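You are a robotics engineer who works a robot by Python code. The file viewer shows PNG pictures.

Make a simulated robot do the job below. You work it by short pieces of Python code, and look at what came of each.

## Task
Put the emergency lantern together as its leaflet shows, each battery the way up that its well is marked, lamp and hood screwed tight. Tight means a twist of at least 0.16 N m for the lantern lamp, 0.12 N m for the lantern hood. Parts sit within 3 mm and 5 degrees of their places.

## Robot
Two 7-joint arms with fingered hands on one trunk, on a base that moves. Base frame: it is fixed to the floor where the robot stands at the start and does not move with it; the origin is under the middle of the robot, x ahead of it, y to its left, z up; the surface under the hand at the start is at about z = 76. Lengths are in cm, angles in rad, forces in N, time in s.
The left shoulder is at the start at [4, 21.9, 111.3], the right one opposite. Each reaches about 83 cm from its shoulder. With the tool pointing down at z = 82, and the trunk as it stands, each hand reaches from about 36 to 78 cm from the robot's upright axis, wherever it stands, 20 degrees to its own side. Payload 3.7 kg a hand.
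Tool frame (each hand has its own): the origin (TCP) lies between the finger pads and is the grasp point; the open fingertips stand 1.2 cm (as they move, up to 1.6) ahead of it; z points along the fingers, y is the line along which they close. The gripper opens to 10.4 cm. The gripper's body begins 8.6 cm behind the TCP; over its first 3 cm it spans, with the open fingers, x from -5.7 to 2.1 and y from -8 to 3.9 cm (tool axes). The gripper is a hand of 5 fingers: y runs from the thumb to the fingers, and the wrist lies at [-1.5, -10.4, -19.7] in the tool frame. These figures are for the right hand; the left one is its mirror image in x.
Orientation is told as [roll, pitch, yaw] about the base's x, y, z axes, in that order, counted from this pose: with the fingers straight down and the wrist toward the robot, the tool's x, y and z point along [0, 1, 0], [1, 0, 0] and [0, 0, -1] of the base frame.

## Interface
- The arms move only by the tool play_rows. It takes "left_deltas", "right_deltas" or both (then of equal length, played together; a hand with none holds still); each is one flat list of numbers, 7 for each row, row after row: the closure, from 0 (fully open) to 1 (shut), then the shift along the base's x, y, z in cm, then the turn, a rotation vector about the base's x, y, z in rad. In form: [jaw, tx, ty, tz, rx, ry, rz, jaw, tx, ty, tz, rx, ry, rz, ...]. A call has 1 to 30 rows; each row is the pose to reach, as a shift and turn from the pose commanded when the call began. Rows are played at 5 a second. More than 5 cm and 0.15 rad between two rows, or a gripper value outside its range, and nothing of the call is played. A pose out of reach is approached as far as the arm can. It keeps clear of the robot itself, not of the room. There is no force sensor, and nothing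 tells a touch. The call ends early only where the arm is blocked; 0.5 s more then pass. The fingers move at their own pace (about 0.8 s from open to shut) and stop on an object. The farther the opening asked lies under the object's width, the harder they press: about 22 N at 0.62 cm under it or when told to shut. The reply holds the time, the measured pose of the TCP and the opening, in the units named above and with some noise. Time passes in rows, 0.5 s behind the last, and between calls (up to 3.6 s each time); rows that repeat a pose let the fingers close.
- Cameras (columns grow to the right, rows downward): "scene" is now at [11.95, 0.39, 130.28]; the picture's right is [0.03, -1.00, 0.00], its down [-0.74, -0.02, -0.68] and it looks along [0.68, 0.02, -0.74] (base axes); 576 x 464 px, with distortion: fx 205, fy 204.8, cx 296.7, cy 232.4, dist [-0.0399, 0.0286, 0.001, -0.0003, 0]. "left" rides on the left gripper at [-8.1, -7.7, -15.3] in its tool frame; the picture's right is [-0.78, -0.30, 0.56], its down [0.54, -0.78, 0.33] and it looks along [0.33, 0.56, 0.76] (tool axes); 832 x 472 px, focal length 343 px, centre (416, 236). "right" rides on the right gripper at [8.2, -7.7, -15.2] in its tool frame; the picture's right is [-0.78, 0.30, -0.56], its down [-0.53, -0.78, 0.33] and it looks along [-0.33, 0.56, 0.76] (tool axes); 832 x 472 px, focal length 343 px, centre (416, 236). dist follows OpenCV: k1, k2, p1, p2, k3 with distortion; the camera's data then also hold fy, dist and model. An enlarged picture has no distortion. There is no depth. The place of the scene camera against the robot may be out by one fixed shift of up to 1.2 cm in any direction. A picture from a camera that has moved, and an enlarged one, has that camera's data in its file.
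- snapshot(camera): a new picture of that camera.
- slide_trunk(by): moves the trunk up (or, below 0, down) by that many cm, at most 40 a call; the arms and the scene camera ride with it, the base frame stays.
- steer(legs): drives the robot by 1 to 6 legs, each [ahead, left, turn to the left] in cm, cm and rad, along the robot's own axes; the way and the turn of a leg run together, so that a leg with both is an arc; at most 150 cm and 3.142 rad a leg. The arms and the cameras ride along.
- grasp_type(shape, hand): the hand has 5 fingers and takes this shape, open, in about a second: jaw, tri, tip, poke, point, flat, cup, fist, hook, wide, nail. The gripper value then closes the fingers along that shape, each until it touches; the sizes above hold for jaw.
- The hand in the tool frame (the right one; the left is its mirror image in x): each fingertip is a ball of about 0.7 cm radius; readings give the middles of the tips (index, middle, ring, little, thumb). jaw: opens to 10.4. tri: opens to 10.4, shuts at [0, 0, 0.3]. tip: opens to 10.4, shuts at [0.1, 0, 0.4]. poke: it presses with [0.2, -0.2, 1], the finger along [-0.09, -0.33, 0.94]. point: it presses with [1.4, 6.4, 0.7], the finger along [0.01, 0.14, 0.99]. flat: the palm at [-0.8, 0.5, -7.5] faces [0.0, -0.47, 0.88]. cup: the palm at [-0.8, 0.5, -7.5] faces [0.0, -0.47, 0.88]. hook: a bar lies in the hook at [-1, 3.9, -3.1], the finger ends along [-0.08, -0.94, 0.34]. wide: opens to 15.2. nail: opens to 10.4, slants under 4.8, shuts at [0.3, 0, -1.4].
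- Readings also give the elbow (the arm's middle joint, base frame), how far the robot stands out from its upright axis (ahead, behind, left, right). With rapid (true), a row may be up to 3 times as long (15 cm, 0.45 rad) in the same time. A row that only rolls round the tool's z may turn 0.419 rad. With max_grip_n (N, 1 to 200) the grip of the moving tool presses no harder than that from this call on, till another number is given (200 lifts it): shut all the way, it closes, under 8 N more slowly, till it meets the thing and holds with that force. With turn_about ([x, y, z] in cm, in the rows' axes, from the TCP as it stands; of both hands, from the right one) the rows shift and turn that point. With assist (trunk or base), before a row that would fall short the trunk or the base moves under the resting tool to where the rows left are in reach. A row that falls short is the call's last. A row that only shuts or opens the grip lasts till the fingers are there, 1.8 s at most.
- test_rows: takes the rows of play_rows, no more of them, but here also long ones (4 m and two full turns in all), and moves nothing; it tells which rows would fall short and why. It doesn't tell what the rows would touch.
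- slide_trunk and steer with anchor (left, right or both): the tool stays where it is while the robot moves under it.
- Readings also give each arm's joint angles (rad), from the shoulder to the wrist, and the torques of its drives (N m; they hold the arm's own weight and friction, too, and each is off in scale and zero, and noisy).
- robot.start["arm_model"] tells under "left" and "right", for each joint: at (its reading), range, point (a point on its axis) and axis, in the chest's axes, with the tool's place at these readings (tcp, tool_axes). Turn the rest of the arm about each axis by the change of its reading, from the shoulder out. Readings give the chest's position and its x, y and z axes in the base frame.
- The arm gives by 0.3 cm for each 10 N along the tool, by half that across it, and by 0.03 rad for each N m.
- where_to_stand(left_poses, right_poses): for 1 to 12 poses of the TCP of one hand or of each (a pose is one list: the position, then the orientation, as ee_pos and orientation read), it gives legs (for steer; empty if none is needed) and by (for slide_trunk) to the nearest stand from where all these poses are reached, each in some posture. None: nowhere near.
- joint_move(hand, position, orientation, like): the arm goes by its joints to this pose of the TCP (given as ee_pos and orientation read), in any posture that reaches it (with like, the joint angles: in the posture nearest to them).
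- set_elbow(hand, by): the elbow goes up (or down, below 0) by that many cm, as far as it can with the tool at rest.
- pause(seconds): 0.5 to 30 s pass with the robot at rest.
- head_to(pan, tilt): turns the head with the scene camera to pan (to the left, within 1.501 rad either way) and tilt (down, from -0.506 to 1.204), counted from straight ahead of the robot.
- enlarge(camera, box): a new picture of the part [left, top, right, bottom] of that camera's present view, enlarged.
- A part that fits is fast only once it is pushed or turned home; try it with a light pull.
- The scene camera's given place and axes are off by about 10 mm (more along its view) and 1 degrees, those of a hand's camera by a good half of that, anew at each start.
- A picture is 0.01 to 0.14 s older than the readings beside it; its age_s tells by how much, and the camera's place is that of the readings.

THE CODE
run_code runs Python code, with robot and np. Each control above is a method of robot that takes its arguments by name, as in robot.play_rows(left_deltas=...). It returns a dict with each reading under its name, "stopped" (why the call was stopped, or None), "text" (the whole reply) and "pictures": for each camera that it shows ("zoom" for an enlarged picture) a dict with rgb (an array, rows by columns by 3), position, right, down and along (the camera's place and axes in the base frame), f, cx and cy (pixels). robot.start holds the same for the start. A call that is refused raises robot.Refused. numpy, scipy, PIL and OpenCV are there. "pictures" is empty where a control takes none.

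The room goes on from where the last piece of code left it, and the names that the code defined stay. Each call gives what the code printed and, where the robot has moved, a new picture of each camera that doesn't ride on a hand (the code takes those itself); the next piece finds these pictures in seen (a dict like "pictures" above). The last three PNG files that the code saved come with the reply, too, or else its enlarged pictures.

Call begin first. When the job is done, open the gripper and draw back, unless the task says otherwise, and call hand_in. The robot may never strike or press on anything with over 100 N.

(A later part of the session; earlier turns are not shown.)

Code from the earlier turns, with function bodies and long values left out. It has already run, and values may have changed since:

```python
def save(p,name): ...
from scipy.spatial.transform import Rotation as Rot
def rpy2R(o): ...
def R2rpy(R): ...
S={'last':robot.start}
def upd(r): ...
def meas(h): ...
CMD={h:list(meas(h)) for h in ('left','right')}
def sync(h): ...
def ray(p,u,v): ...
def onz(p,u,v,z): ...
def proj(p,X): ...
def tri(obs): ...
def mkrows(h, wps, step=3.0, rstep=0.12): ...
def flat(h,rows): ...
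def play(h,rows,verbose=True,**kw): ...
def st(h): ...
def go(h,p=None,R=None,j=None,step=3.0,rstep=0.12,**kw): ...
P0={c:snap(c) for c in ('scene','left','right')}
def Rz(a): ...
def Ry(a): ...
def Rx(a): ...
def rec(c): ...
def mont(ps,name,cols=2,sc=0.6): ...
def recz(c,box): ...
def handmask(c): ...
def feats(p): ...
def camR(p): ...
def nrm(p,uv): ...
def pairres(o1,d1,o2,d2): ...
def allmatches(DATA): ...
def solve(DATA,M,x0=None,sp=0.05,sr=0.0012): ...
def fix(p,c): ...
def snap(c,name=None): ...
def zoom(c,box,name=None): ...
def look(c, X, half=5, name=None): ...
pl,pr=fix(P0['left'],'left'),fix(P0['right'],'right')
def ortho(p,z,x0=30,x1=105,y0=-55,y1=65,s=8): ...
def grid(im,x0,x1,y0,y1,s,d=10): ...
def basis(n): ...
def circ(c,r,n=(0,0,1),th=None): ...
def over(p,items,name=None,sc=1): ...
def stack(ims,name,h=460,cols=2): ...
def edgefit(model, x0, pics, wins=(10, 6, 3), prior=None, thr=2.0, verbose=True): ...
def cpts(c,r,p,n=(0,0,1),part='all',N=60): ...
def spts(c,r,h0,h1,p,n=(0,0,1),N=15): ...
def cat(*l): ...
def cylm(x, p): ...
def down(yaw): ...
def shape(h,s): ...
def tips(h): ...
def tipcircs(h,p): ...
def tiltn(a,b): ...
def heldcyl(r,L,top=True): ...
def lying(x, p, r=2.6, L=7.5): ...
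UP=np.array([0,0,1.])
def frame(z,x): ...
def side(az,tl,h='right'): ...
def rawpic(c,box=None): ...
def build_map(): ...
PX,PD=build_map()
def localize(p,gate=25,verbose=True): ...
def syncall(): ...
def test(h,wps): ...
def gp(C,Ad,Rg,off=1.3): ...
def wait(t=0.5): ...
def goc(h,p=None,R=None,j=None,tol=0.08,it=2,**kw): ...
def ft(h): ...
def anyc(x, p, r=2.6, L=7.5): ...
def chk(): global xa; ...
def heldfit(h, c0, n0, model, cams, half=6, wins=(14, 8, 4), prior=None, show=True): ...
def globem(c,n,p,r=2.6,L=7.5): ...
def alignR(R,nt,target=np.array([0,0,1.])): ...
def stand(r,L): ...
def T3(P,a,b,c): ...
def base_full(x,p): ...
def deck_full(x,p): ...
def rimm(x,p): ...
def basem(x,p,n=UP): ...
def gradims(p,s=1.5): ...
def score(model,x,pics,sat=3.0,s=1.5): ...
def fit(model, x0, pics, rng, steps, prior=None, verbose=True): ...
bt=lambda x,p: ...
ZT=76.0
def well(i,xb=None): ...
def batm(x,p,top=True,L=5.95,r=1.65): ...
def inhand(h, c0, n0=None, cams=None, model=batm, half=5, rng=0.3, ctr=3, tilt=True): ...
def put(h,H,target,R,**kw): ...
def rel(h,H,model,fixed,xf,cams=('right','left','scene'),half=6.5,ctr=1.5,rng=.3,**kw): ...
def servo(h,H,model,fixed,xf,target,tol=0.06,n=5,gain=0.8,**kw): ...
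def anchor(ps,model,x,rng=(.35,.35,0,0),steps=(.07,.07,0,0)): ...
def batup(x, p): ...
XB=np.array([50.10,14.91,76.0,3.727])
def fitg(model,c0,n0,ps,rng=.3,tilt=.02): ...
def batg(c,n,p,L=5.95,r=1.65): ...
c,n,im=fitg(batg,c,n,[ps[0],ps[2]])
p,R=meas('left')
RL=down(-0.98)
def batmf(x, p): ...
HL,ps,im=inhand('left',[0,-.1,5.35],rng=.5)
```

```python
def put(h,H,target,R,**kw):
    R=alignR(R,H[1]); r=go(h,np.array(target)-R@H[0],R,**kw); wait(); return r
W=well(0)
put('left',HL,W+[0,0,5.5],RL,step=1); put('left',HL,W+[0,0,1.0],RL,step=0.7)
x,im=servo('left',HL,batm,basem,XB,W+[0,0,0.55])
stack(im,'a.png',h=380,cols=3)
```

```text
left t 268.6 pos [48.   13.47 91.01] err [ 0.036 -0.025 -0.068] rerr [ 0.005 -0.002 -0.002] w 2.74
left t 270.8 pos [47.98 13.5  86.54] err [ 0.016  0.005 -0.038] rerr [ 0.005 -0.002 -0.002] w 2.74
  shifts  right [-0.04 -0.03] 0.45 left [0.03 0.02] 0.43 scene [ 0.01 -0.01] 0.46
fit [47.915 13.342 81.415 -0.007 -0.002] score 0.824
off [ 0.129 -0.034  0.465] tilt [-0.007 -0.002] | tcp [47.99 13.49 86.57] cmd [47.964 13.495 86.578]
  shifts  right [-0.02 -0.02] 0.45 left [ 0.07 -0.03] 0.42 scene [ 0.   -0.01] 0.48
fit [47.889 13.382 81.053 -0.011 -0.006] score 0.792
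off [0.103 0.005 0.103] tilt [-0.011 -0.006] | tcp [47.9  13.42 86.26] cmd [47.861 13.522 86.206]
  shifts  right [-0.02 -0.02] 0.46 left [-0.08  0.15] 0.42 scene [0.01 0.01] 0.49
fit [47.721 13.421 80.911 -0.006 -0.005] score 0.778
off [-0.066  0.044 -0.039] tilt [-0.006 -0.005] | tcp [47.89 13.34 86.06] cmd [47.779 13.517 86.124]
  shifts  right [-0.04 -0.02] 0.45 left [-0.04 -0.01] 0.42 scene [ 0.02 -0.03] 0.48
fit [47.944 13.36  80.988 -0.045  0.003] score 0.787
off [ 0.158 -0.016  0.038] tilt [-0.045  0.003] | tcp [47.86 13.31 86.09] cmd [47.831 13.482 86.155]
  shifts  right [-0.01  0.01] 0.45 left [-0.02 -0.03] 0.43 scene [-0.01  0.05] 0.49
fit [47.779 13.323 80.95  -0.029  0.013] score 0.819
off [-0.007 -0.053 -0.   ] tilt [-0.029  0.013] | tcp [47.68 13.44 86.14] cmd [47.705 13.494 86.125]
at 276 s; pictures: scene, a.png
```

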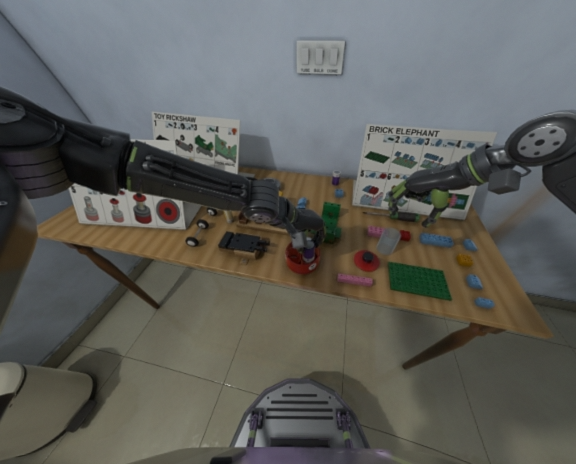

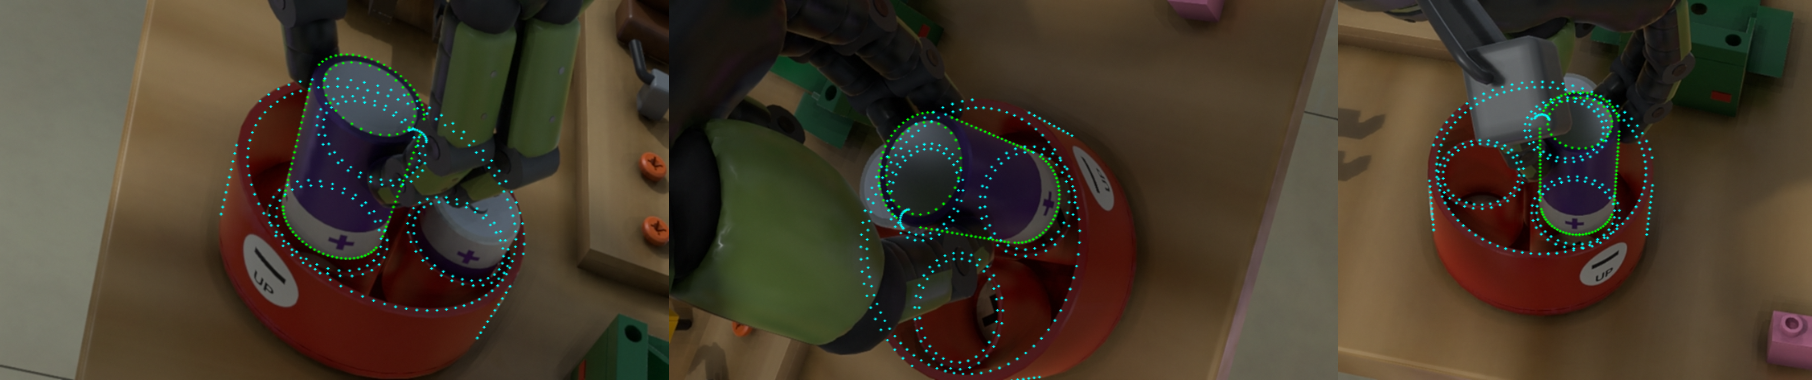

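```python
go('left',[47.75,13.51,CMD['left'][0][2]-1.4],step=0.25); wait()
x,ps,im=rel('left',HL,batup,basem,XB,ctr=3); print(x[:3]-W)
stack(im,'a.png',h=380,cols=3)
```

```text
left t 277.0 pos [47.72 13.38 84.75] err [-0.03  -0.13   0.025] rerr [ 0.005 -0.002 -0.002] w 2.69
  shifts  right [-0.02 -0.02] 0.50 left [-0.15  0.05] 0.40 scene [-0.08  0.02] 0.43
fit [47.912 13.423 79.592 -0.052 -0.005] score 0.797
[ 0.125  0.047 -0.808]
at 278 s; pictures: scene, a.png
```

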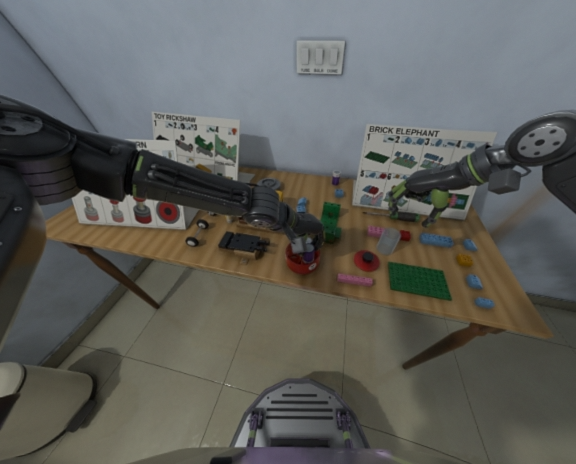

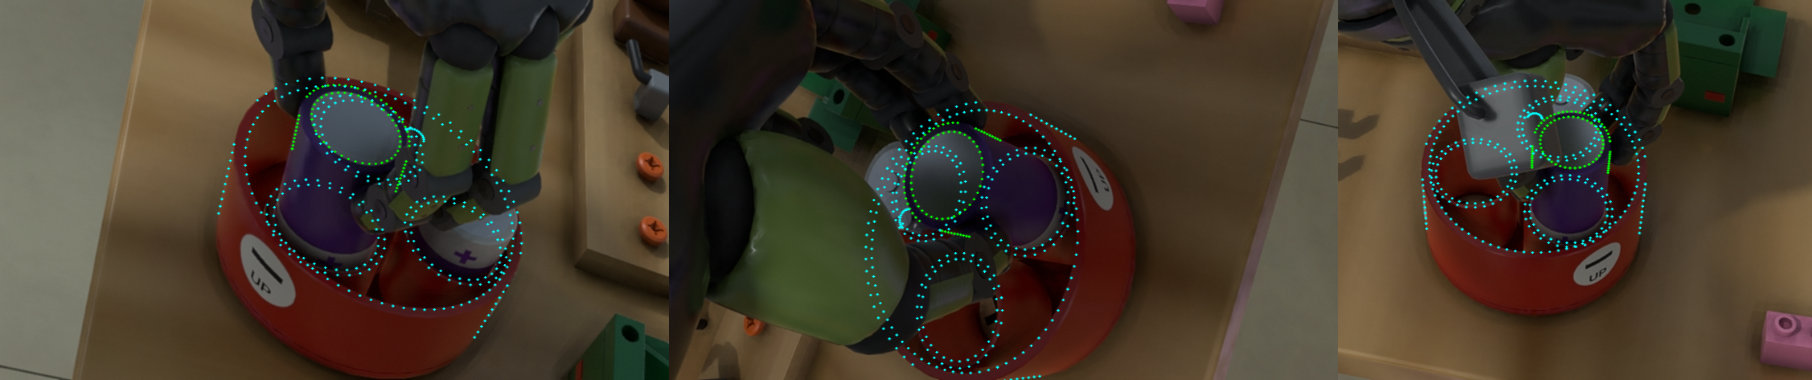

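```python
go('left',CMD['left'][0]+[0.15,0,-0.5],step=0.3)
go('left',CMD['left'][0]+[0,0,-2.2],step=0.4); wait()
x,ps,im=rel('left',HL,batup,basem,XB,ctr=4)
go('left',j=0.6); wait()
go('left',CMD['left'][0]+[0,0,6],step=1)
go('left',[48,34,98],down(-0.7)); wait()
ps=[look(c,[50,15,81],6.5) for c in ('right','left','scene')]
xb=fit(basem,XB,ps,[.3,.3,0,0],[.08,.08,.08,.02])
pa=anchor(ps,basem,XB)
x=fit(batup,[W[0],W[1],76.7],pa,[.2,.2,.4],[.08,.08,.08]); print(x-W)
x1=fit(batup,[*well(1)[:2],76.7],pa,[.2,.2,.4],[.08,.08,.08]); print(x1-well(1))
stack(im+[over(q_,[batup(x,q_)[0],batup(x1,q_)[0]]) for q_ in ps],'a.png',h=380,cols=3)
```

```text
left t 278.4 pos [47.77 13.47 84.24] err [-0.13  -0.04   0.015] rerr [ 0.005 -0.002 -0.002] w 2.59
left t 280.1 pos [47.88 13.5  81.92] err [-0.02  -0.01  -0.105] rerr [ 0.004 -0.    -0.002] w 2.68
  shifts  right [-0.03 -0.  ] 0.43 left [-0.02  0.1 ] 0.31 scene [-0.02  0.01] 0.41
fit [47.86  13.413 76.845 -0.004 -0.001] score 0.826
left t 282.1 pos [47.84 13.51 82.13] err [-0.06   0.     0.105] rerr [ 0.005 -0.002 -0.002] w 4.06
left t 284.3 pos [47.83 13.39 88.14] err [-0.07  -0.12   0.115] rerr [ 0.005 -0.002 -0.002] w 3.99
left t 286.5 pos [48.09 33.92 98.  ] err [ 0.09 -0.08  0.  ] rerr [-0.001 -0.     0.003] w 3.99
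fit [50.134 14.877 75.958  3.742] score 0.617
  shifts  right [0.12 0.21] 0.66 left [-0.02 -0.02] 0.65 scene [-0.03 -0.  ] 0.67
fit [47.839 13.356 76.814] score 0.994
[ 0.053 -0.021 -3.586]
fit [52.534 13.66  76.664] score 0.959
[-0.052 -0.014 -3.736]
at 287 s; pictures: scene, a.png
```

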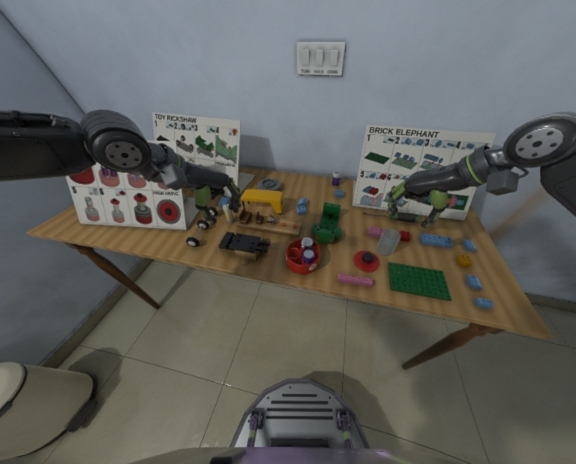

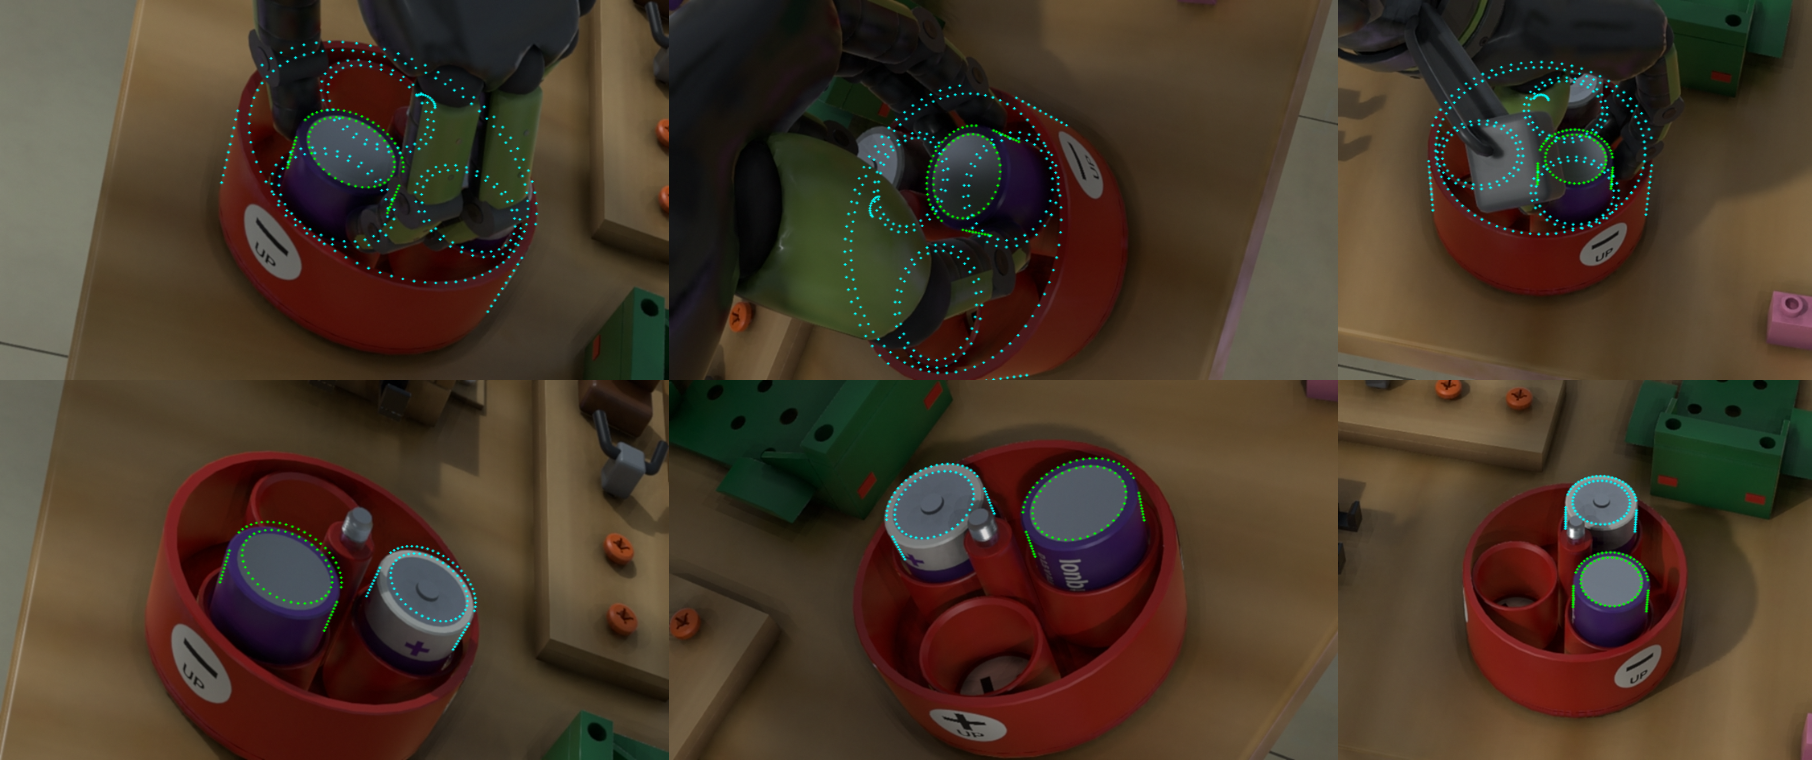

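```python
XB=np.array([50.13,14.88,76.0,3.742])
s0=fix(P0['scene'],'scene')
print('leaflet top-left',tri([(pr,497,14),(s0,323,124)]),'bottom-left',tri([(pr,362,155),(s0,314,204.5)]),'top-right',tri([(pr,650,213),(s0,447.5,132)]))
go('right',[50,2,102],down(0.0),0.48); go('left',[46,30,105],down(-0.5))
r=upd(robot.steer(legs=[[18,0,0]])); 
def rebase(r0,r1):
    pass
syncall(); print(r['stopped'],r['robot x, y, heading'],r['right_elbow'],r['left_elbow']); st('right')
zoom('scene',[300,130,440,242],'a.png'); snap('left','b.png')
```

```text
leaflet top-left (array([ 86.056,  -7.945, 104.466]), [0.18, 0.18]) bottom-left (array([77.626, -5.759, 76.052]), [0.08, 0.08]) top-right (array([ 82.436, -48.904, 102.78 ]), [0.18, 0.18])
right t 289.8 pos [ 49.92   2.03 102.01] err [-0.08  0.03  0.01] rerr [-0.001  0.002  0.002] w 5.39
left t 291.4 pos [ 45.99  29.94 105.18] err [-0.01 -0.06  0.18] rerr [ 0.002 -0.    -0.   ] w 3.99
None [18.68, 15.93, -0.006] [48.31, -23.81, 107.87] [38.11, 60.28, 127.71]
right t 293.6 pos [ 67.92   2.08 101.89] err [0. 0. 0.] rerr [0. 0. 0.] w 5.39
at 294 s; pictures: scene, a.png, b.png
```

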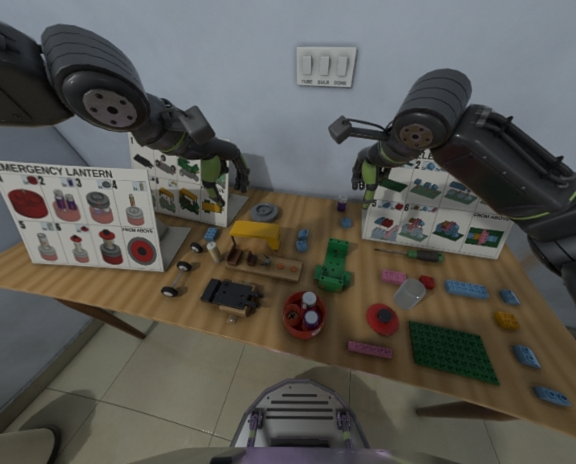

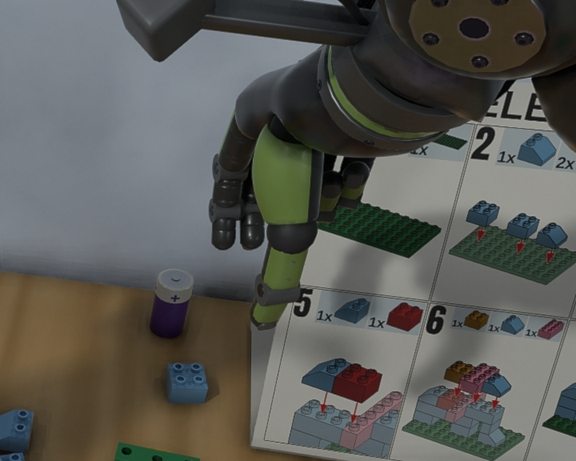

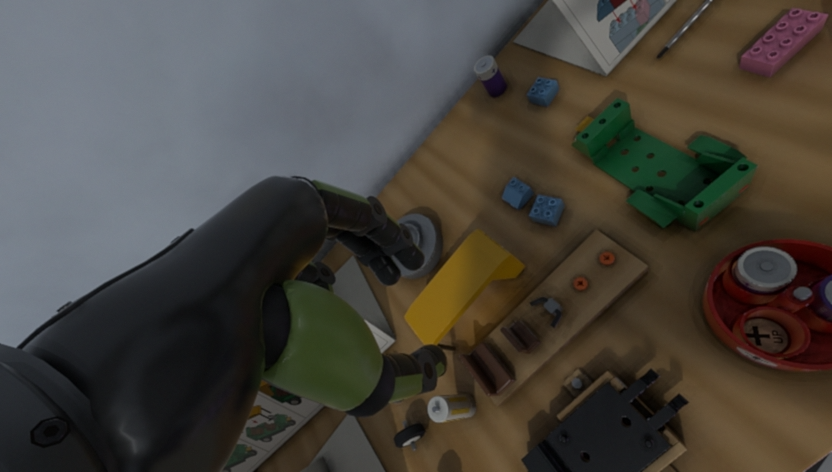

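```python
go('left',[66,26,102],down(-0.6)); wait()
ps=[look(c,[91,-0.6,80],6) for c in ('left','scene')]
x3=fit(batm,[91.5,-0.7,ZT],ps,[2.5,1,0],[.12,.12,.06])
R3=down(-0.25)
B3=np.array([x3[0],x3[1],0])
print(test('right',[(B3+[-8,6,96],R3,.5),(B3+[0,4,90],R3,.5),(B3+[0,0,81.3],R3,.5)]))
stack([over(q_,[batm(x3,q_)[0]]) for q_ in ps],'a.png',h=380,cols=3)
```

```text
left t 294.7 pos [ 65.78  25.93 101.94] err [-0.22 -0.07 -0.06] rerr [-0.001  0.003  0.   ] w 3.99
fit [93.194 -0.605 76.074] score 0.818
right hand would fall short: row 2, 3 (row 2: the arm is stretched; short by 0.3 cm and 0.0 rad; the last pose is in reach with the trunk moved by -5.0 cm; with assist the robot looks for a place from which the rows are in reach)
at 295 s; pictures: scene, a.png
```

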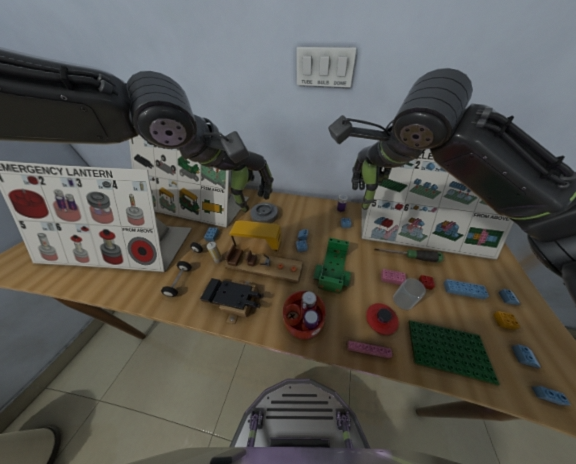

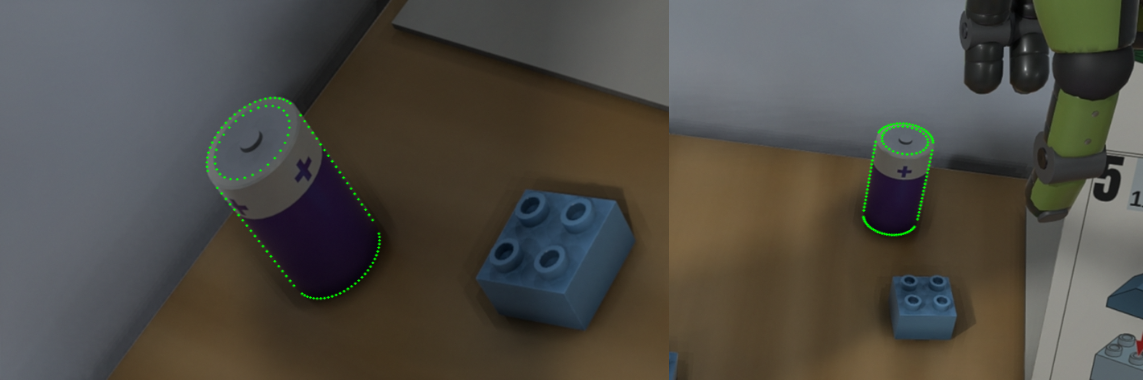

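```python
sn=snap('scene')
for a_,b_ in (((249,40),(297,46)),((296,40),(355,46)),((252,73),(297,84)),((296,74),(352,86))):
    print(tri([(s0,*a_),(sn,*b_)]))
w=PX[(PX[:,2]>108)&(PX[:,0]>95)]; print(len(w), w[::max(1,len(w)//8)])
q=zoom('scene',[280,170,400,240],'a.png')
r=upd(robot.steer(legs=[[4,-3,0]])); syncall(); print(r['stopped'],r['robot x, y, heading'],r['text'].split('\n')[0:2])
print(test('right',[(B3+[-8,6,96],R3,.5),(B3+[0,4,90],R3,.5),(B3+[0,0,81.3],R3,.5)]))
```

```text
(array([103.086,  16.59 , 124.45 ]), [0.04, 0.04])
(array([103.051,   1.225, 124.318]), [0.01, 0.01])
(array([101.094,  16.685, 116.381]), [0.19, 0.19])
(array([ 98.938,   1.258, 116.261]), [0.14, 0.14])
24 [[104.582  15.696 115.534]
 [104.582  15.696 115.534]
 [103.56   13.402 116.839]
 [101.624   6.803 116.297]
 [101.367   5.255 116.119]
 [103.064  13.029 116.097]
 [102.75   13.652 117.319]
 [103.496  14.645 116.111]]
None [22.4, 12.71, -0.003] ['time: 296.7', 'left_ee_pos: [70.16, 22.8, 101.82]']
every row is in reach
at 297 s; pictures: scene, a.png
```

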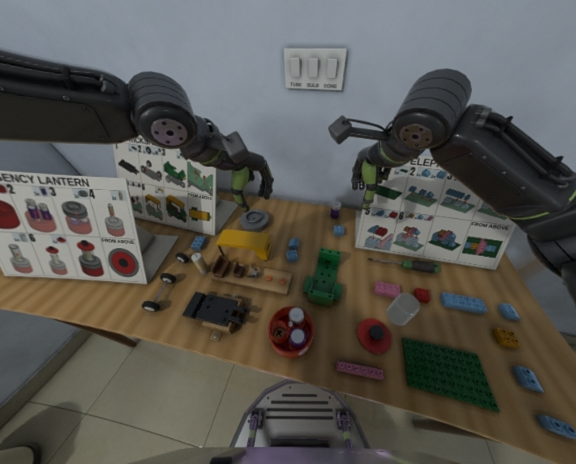

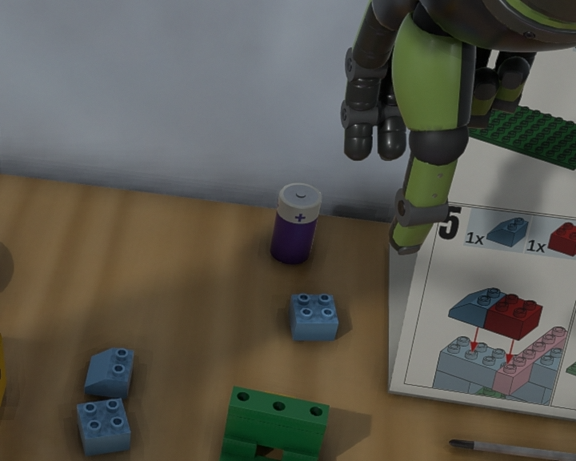

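```python
go('left',[66,30,102],down(-0.6))
play('right',mkrows('right',[([74,5,98],R3,0.52),(B3+[-3,5,90],None,None),(B3+[-0.3,0.5,86],None,None)],2.0)); wait(); print(S['last']['right_elbow'])
ps=[look(c,B3+[0,0,80],5) for c in ('right','left','scene')]
x3=fit(batm,x3,ps[1:],[.4,.4,0],[.08,.08,.06])
x3r=fit(batm,[*x3[:2],76.0],ps[:1],[.5,.5,0],[.06,.06,0])
stack([over(ps[0],[batm(x3r,ps[0])[0]]),look('left',B3+[-3,-3,90],16)['rgb'],look('scene',B3+[-3,-3,90],16)['rgb']],'a.png',h=460)
```

```text
left t 297.9 pos [ 65.67  29.96 102.09] err [-0.33 -0.04  0.09] rerr [-0.001  0.001 -0.   ] w 3.99
right t 302.6 pos [92.79 -0.1  85.9 ] err [-0.104  0.005 -0.1  ] rerr [-0.006  0.001  0.005] w 4.92
[56.79, -14.21, 105.7]
fit [93.311 -0.62  75.943] score 0.655
fit [93.191 -0.525 76.   ] score 0.848
at 303 s; pictures: scene, a.png
```

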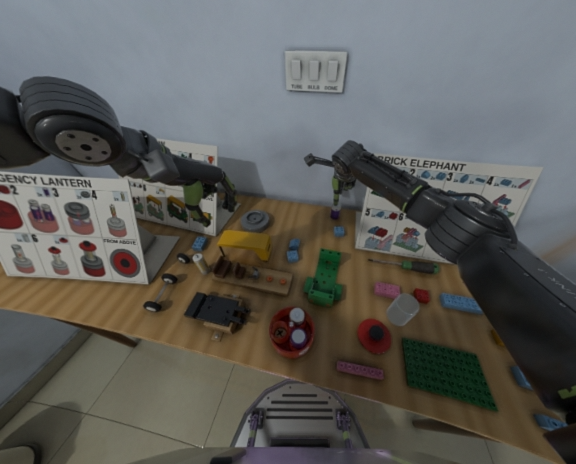

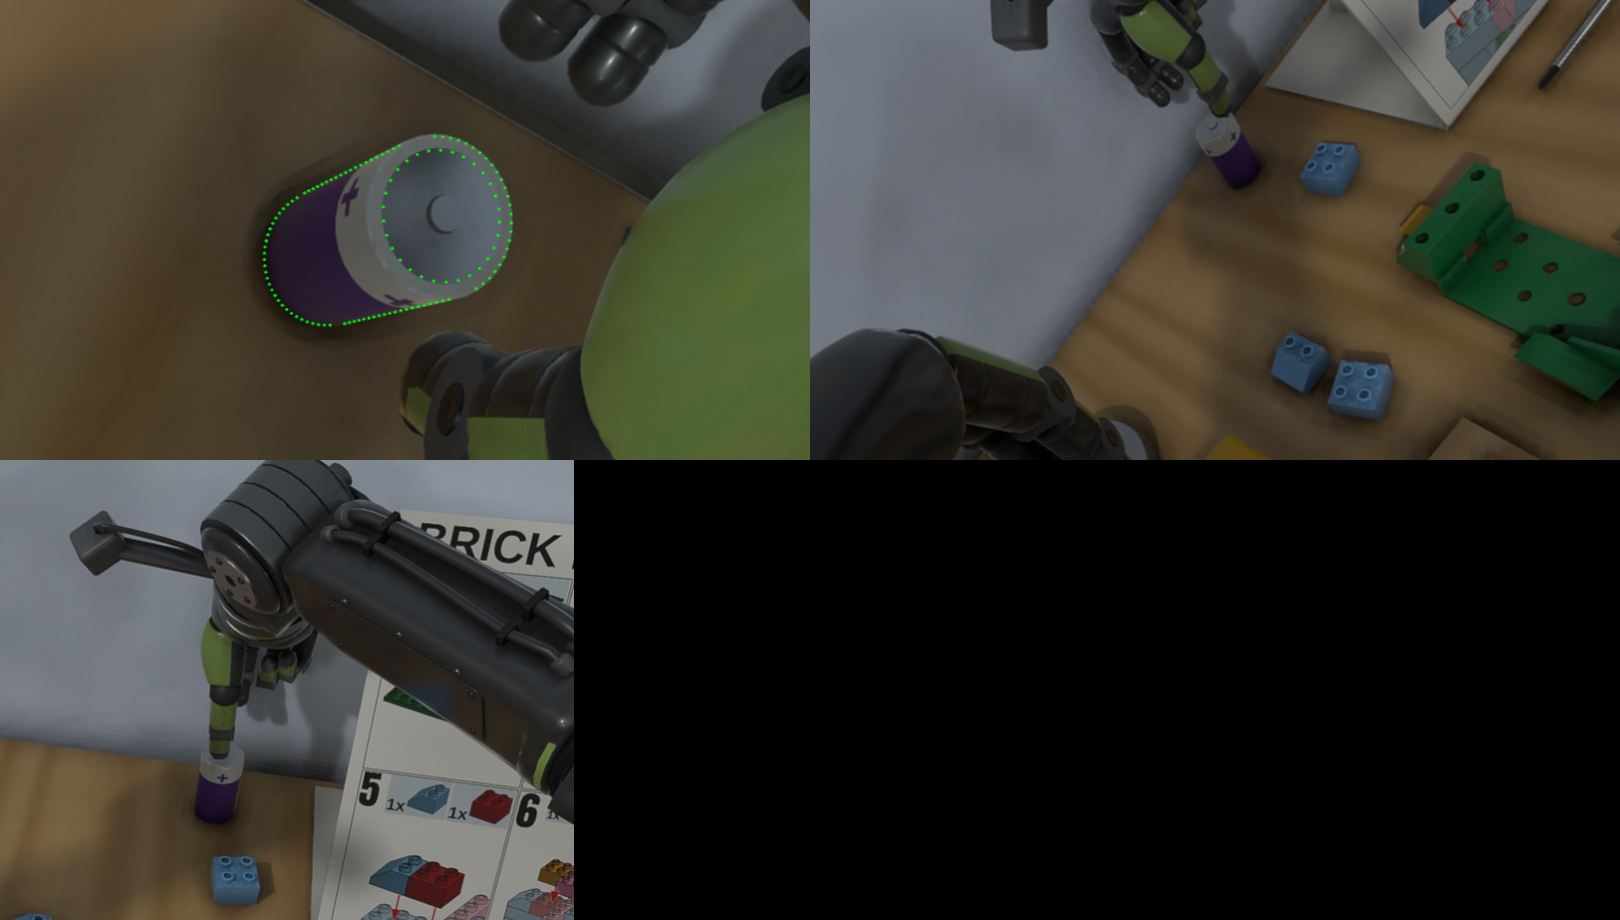

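```python
def campose(p):
    # tool pose implied by a hand picture's own (raw) camera data
    h=p['cam']; sx=1 if h=='right' else -1
    return p['raw']['position']
d=np.array([x3r[0],x3r[1],0])-meas('right')[0]*[1,1,0]+R3@[0,0.12,0]
t=CMD['right'][0]+d; go('right',t,step=1); t[2]=81.4; go('right',t,step=1); wait()
go('right',j=0.77,max_grip_n=8); wait(1); ft('right')
go('right',CMD['right'][0]+[0,0,0.8],step=0.3); wait()
HB,ps,im=inhand('right',[0,-.1,5.3],cams=('right','left')); ft('right')
stack(im,'a.png',h=380,cols=2)
```

```text
right t 303.7 pos [93.39 -0.69 86.07] err [-0.002 -0.14   0.07 ] rerr [-0.006  0.001  0.005] w 4.92
right t 305.1 pos [93.25 -0.65 81.31] err [-0.142 -0.1   -0.09 ] rerr [-0.006  0.001  0.005] w 4.92
right t 306.7 pos [93.26 -0.62 81.34] err [-0.132 -0.07  -0.06 ] rerr [-0.004  0.     0.005] w 3.12
t 307.7 w 2.96 [[0.75, 2.16, 0.4], [-0.85, 2.16, 0.42], [-0.05, -2.14, 0.26]]
right t 308.8 pos [93.27 -0.6  82.34] err [-0.122 -0.05   0.14 ] rerr [-0.004  0.     0.005] w 2.92
world [93.342 -0.54  76.86   0.002  0.001] tool [0.088 0.052 5.48 ] [-0.003  0.003 -1.   ] score 0.6
t 309.3 w 2.92 [[0.75, 2.16, 0.4], [-0.9, 2.2, 0.36], [-0.05, -2.14, 0.26]]
at 309 s; pictures: scene, a.png
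```

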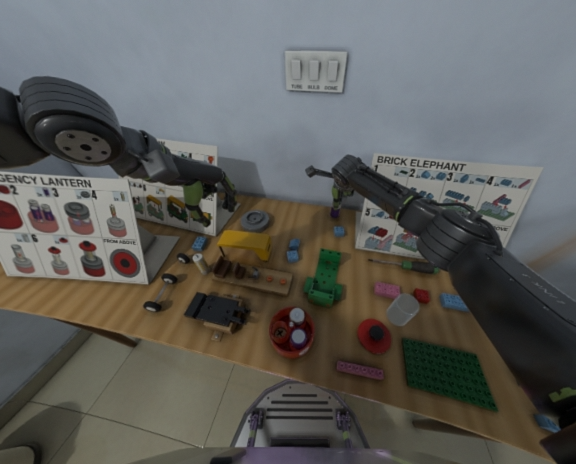

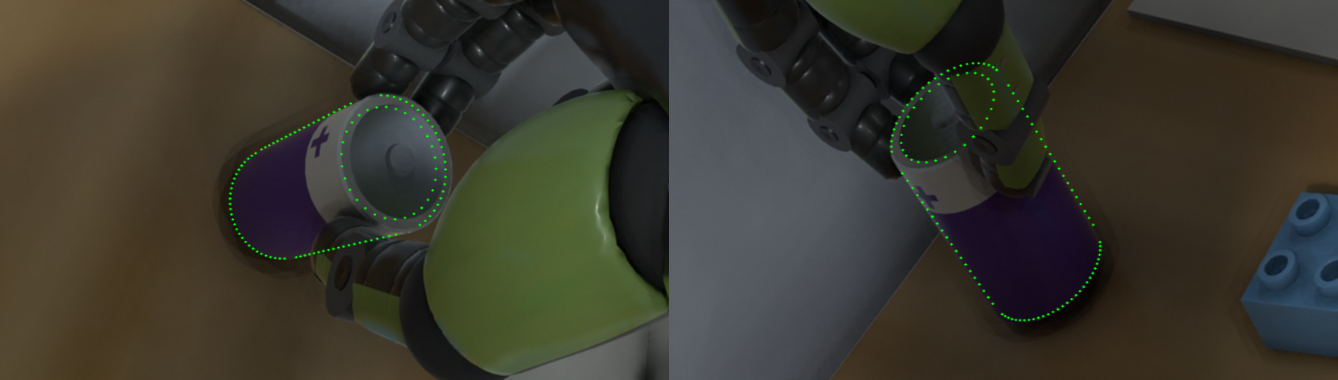

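```python
play('right',mkrows('right',[(B3+[-0.5,1.5,86],None,None),(B3+[-4,6,92],None,None),([72,10,93],down(0.09),None)],1.0)); ft('right')
go('left',[68,38,100],down(-0.9))
r=upd(robot.steer(legs=[[-22.3,4,0]])); syncall(); print(r['stopped'],r['robot x, y, heading']); ft('right')
go('left',[50,38,97],down(-0.9)); wait()
ps=[look(c,[50,15,81],6.5) for c in ('right','left','scene')]
xb=fit(basem,XB,ps,[.5,.5,0,0],[.08,.08,.08,.02])
HB,ps2,im=inhand('right',[0,-.1,5.3])
stack([over(q_,[basem(xb,q_)[0]]) for q_ in ps]+im,'a.png',h=380,cols=3)
```

```text
right t 316.5 pos [71.9   9.87 92.94] err [-0.1  -0.13 -0.06] rerr [-0.005 -0.     0.   ] w 2.65
t 316.5 w 2.65 [[0.86, 2.15, 0.39], [-0.82, 2.1, 0.41], [-0.05, -2.14, 0.26]]
left t 318.2 pos [ 67.77  38.06 100.12] err [-0.23  0.06  0.12] rerr [-0.006 -0.006  0.003] w 3.99
None [-0.27, 16.85, -0.003]
t 320.5 w 2.83 [[0.86, 2.15, 0.39], [-0.91, 2.09, 0.32], [-0.05, -2.14, 0.26]]
left t 321.9 pos [50.26 37.86 97.1 ] err [ 0.26 -0.14  0.1 ] rerr [0.002 0.004 0.003] w 3.99
fit [50.198 14.856 75.959  3.75 ] score 0.62
world [49.601 13.703 87.477  0.018  0.05 ] tool [-0.248  0.086  5.554] [ 0.043  0.022 -0.999] score 0.64
at 322 s; pictures: scene, a.png
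```

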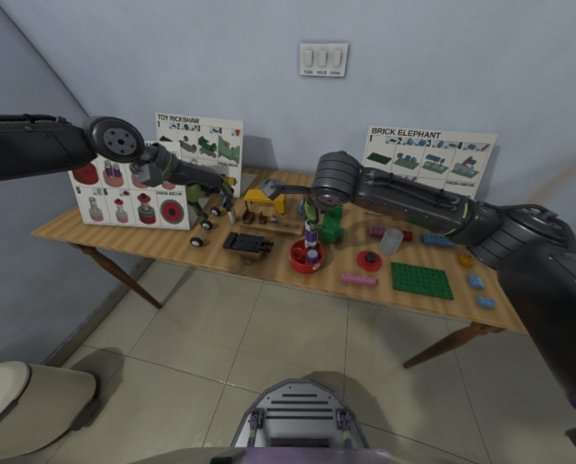

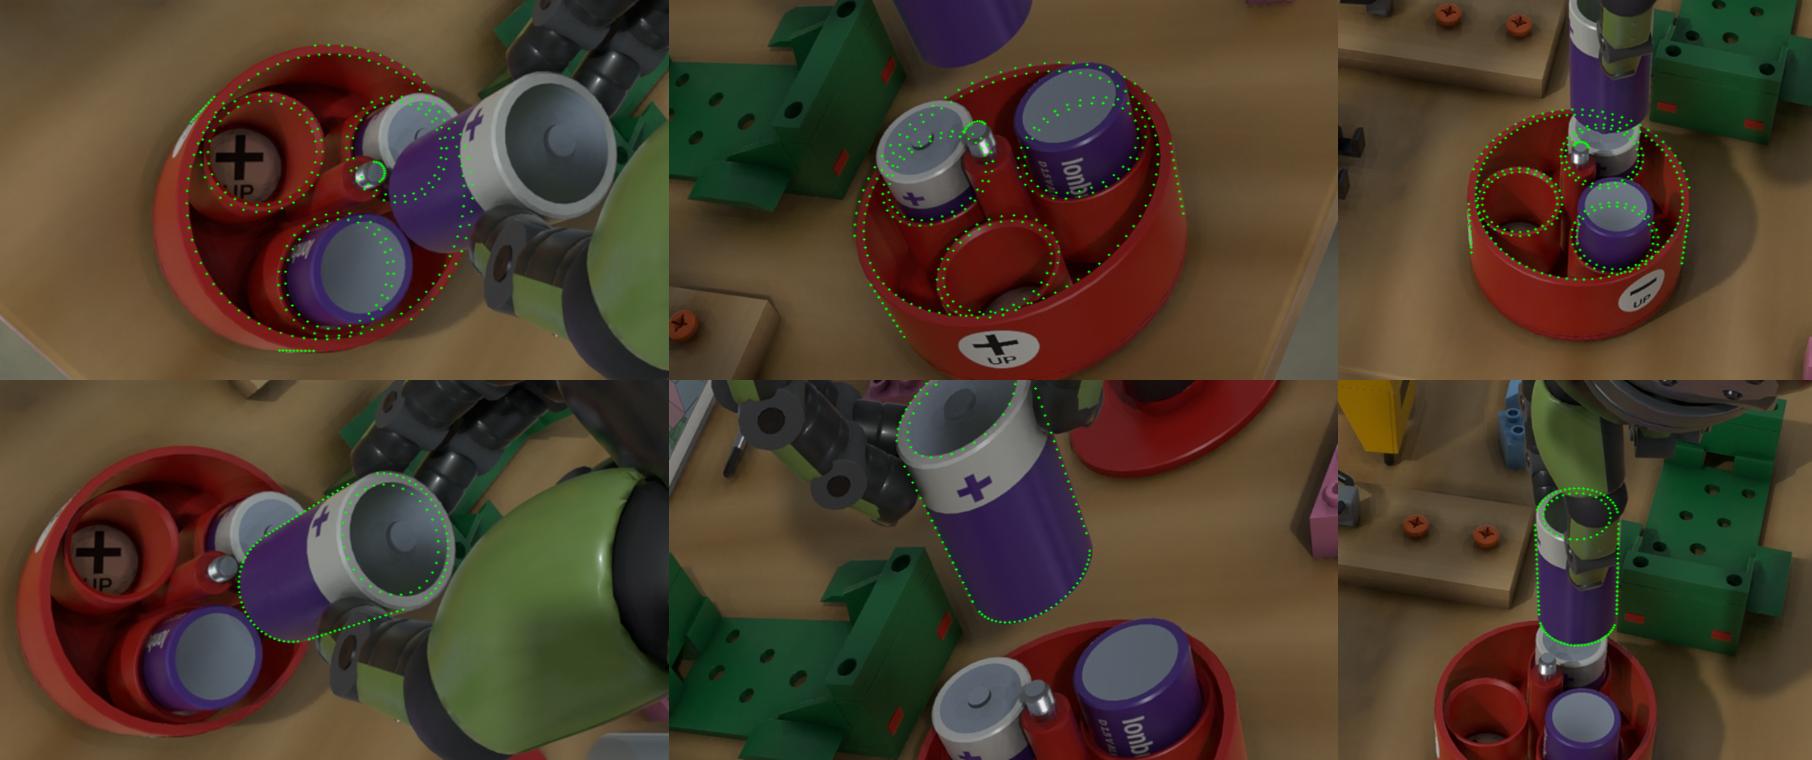

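```python
XB=np.array([xb[0],xb[1],76.0,3.745])
BATS={0:np.array([0.05,-0.02,76.81]),1:np.array([-0.05,-0.01,76.67])}
def base2(x,p):
    c=np.array([x[0],x[1],x[2]]); U=UP
    l=[cpts(c+U*4.75,5.17,p,U,part='far',N=60),cpts(c+U*4.75,4.82,p,U,N=80),spts(c,5.17,.5,4.4,p,U,N=10),cpts(c+U*8.05,.33,p,U,part='far',N=24)]
    for i in range(3):
        cc=well(i,x); l+=[cpts(cc,1.98,p,U,part='near',N=30)]
        if i in BATS:
            t=np.array([cc[0]+BATS[i][0],cc[1]+BATS[i][1],BATS[i][2]+5.95+x[2]-76]); l+=[cpts(t,1.33,p,U,N=40),cpts(t,1.62,p,U,'far',N=40)]
    return cat(*l)
W=well(2); HB=(np.array([0,-0.05,5.35]),np.array([0,0,-1.]))
put('right',HB,W+[0,0,5.5],down(0.09),step=1); put('right',HB,W+[0,0,1.2],down(0.09),step=0.7)
x,im=servo('right',HB,batm,base2,XB,W+[0,0,0.5],n=4)
stack(im,'a.png',h=380,cols=3)
```

```text
right t 323.8 pos [50.11 17.66 91.35] err [0.084 0.032 0.1  ] rerr [ 0.002  0.    -0.002] w 2.84
right t 326.1 pos [50.08 17.75 86.87] err [ 0.054  0.122 -0.08 ] rerr [ 0.002  0.    -0.002] w 2.82
  shifts  right [ 0.19 -0.09] 0.40 left [ 0.12 -0.15] 0.51 scene [ 0.06 -0.02] 0.76
fit [50.046 17.449 81.505  0.026  0.021] score 0.824
off [ 0.069 -0.174  0.605] tilt [0.026 0.021] | tcp [50.07 17.74 86.88] cmd [50.026 17.628 86.95 ]
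  shifts  right [ 0.03 -0.14] 0.44 left [ 0.13 -0.13] 0.53 scene [ 0.06 -0.03] 0.75
fit [50.087 17.587 80.983  0.021  0.017] score 0.816
off [ 0.111 -0.036  0.083] tilt [0.021 0.017] | tcp [49.97 17.68 86.38] cmd [49.971 17.767 86.466]
  shifts  right [0.12 0.02] 0.41 left [ 0.11 -0.15] 0.53 scene [ 0.07 -0.04] 0.75
fit [49.968 17.541 80.939  0.022  0.02 ] score 0.807
off [-0.009 -0.082  0.039] tilt [0.022 0.02 ] | tcp [49.92 17.69 86.42] cmd [49.883 17.796 86.399]
  shifts  right [ 0.08 -0.18] 0.42 left [ 0.1  -0.16] 0.53 scene [ 0.07 -0.03] 0.75
fit [49.951 17.629 81.018  0.027  0.023] score 0.811
off [-0.026  0.006  0.118] tilt [0.027 0.023] | tcp [49.84 17.87 86.48] cmd [49.89  17.861 86.368]
at 330 s; pictures: scene, a.png
```

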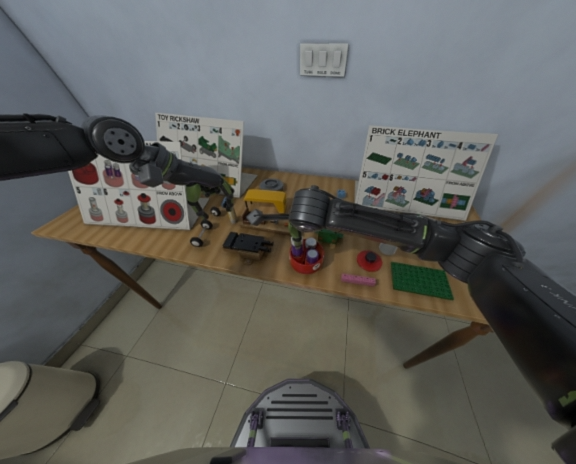

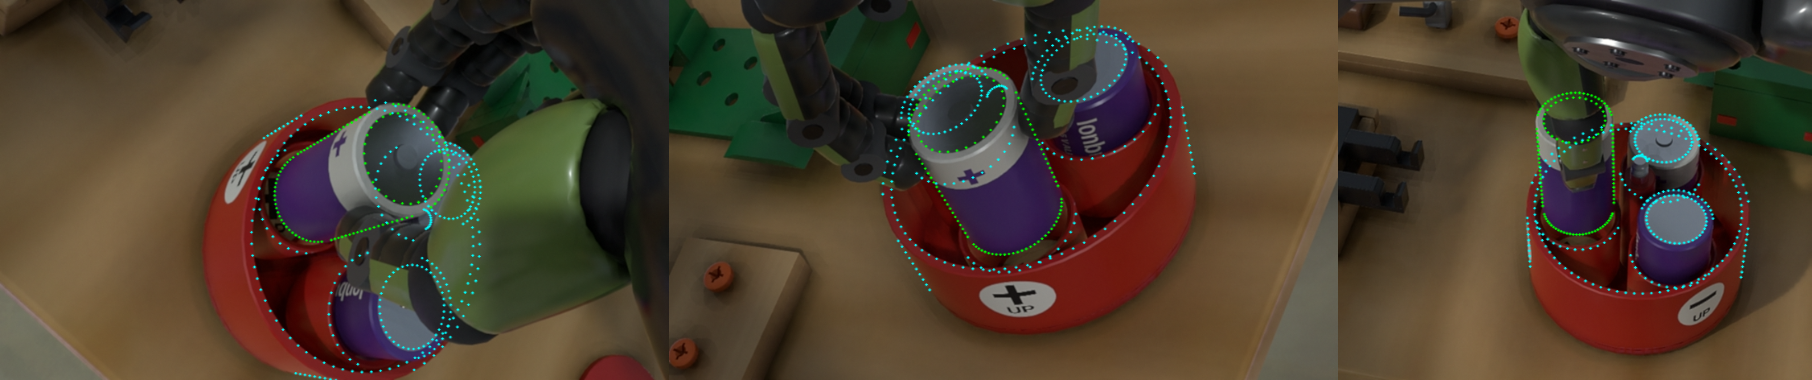

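```python
def about(h,pt,rv,shift=(0,0,0)):
    Q=Rot.from_rotvec(rv).as_matrix(); pt=np.array(pt,float)
    return pt+Q@(CMD[h][0]-pt)+shift, Q@CMD[h][1]
def level(h,x,shift=(0,0,0),gain=1,**kw):
    n=tiltn(x[3],x[4]); p,R=about(h,x[:3],gain*np.cross(n,UP),shift); return go(h,p,R,**kw)
level('right',x,[0.02,0,-0.1]); wait()
x,im=servo('right',HB,batm,base2,XB,W+[0,0,0.45],n=2)
go('right',CMD['right'][0]+[0,0,-1.3],step=0.25); wait()
x,ps,im=rel('right',HB,batup,base2,XB,ctr=3); print(x[:3]-W)
stack(im,'a.png',h=380,cols=3)
```

```text
right t 330.2 pos [49.78 17.8  86.3 ] err [0.016 0.064 0.032] rerr [0.    0.    0.001] w 2.82
  shifts  right [ 0.12 -0.21] 0.39 left [ 0.12 -0.14] 0.54 scene [ 0.07 -0.03] 0.75
fit [49.997 17.673 80.857 -0.008  0.013] score 0.793
off [0.021 0.05  0.007] tilt [-0.008  0.013] | tcp [49.78 17.84 86.28] cmd [49.764 17.736 86.268]
right t 332.2 pos [49.82 17.7  84.9 ] err [ 0.056 -0.036 -0.068] rerr [0.003 0.004 0.001] w 2.82
  shifts  right [ 0.1  -0.23] 0.37 left [ 0.11 -0.08] 0.59 scene [ 0.07 -0.  ] 0.73
fit [50.077 17.767 79.537 -0.019 -0.011] score 0.719
[ 0.101  0.144 -0.863]
at 333 s; pictures: scene, a.png
```

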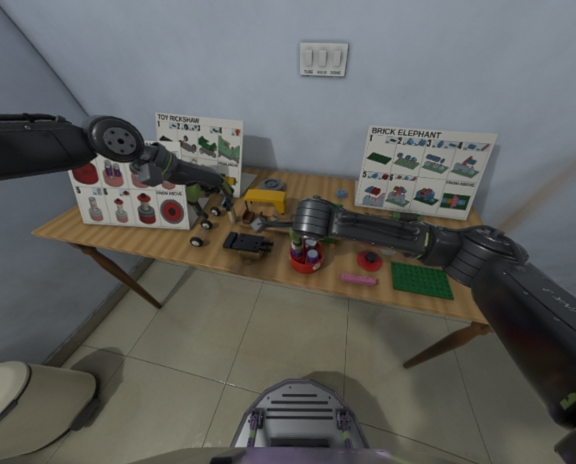

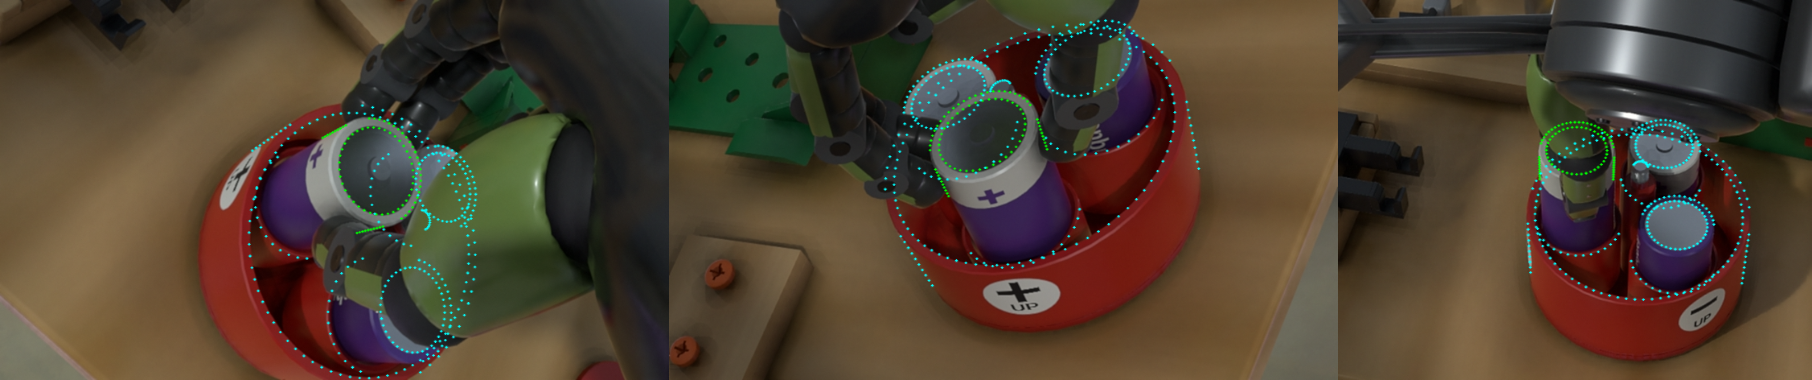

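```python
go('right',CMD['right'][0]+[0,-0.03,-2.8],step=0.4); wait()
go('right',j=0.6); wait()
go('right',CMD['right'][0]+[0,0,6],step=1)
go('right',[57,-3,95],down(1.6)); wait()
ps=[look(c,[50,15,81],6.5) for c in ('right','left','scene')]
xb=fit(base2,XB,ps,[.3,.3,0,0],[.08,.08,.08,.02])
pa=anchor(ps,base2,XB); xs=[]
for i in range(3):
    x=fit(batup,[*well(i)[:2],76.7],pa,[.2,.2,.4],[.08,.08,.08]); xs.append(x); print(i,x-well(i))
stack([over(q_,[batup(x,q_)[0] for x in xs]) for q_ in pa],'a.png',h=460,cols=2)
```

```text
right t 334.7 pos [49.77 17.73 82.18] err [0.006 0.024 0.012] rerr [0.003 0.004 0.001] w 2.82
right t 336.5 pos [49.77 17.72 82.23] err [0.006 0.014 0.062] rerr [0.003 0.004 0.001] w 4.16
right t 338.6 pos [49.69 17.59 88.18] err [-0.074 -0.116  0.012] rerr [ 0.    -0.001  0.001] w 4.17
right t 341.8 pos [57.08 -3.19 95.03] err [ 0.08 -0.19  0.03] rerr [-0.001 -0.     0.008] w 4.17
fit [50.068 14.807 76.077  3.738] score 0.823
  shifts  right [ 0.16 -0.  ] 0.83 left [0.09 0.13] 0.80 scene [0.11 0.03] 0.84
fit [47.952 13.285 76.791] score 0.974
0 [ 0.04   0.004 -3.609]
fit [52.648 13.644 76.645] score 0.953
1 [-0.057 -0.02  -3.755]
fit [49.997 17.634 76.653] score 0.982
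2 [ 0.02   0.011 -3.747]
at 342 s; pictures: scene, a.png
```

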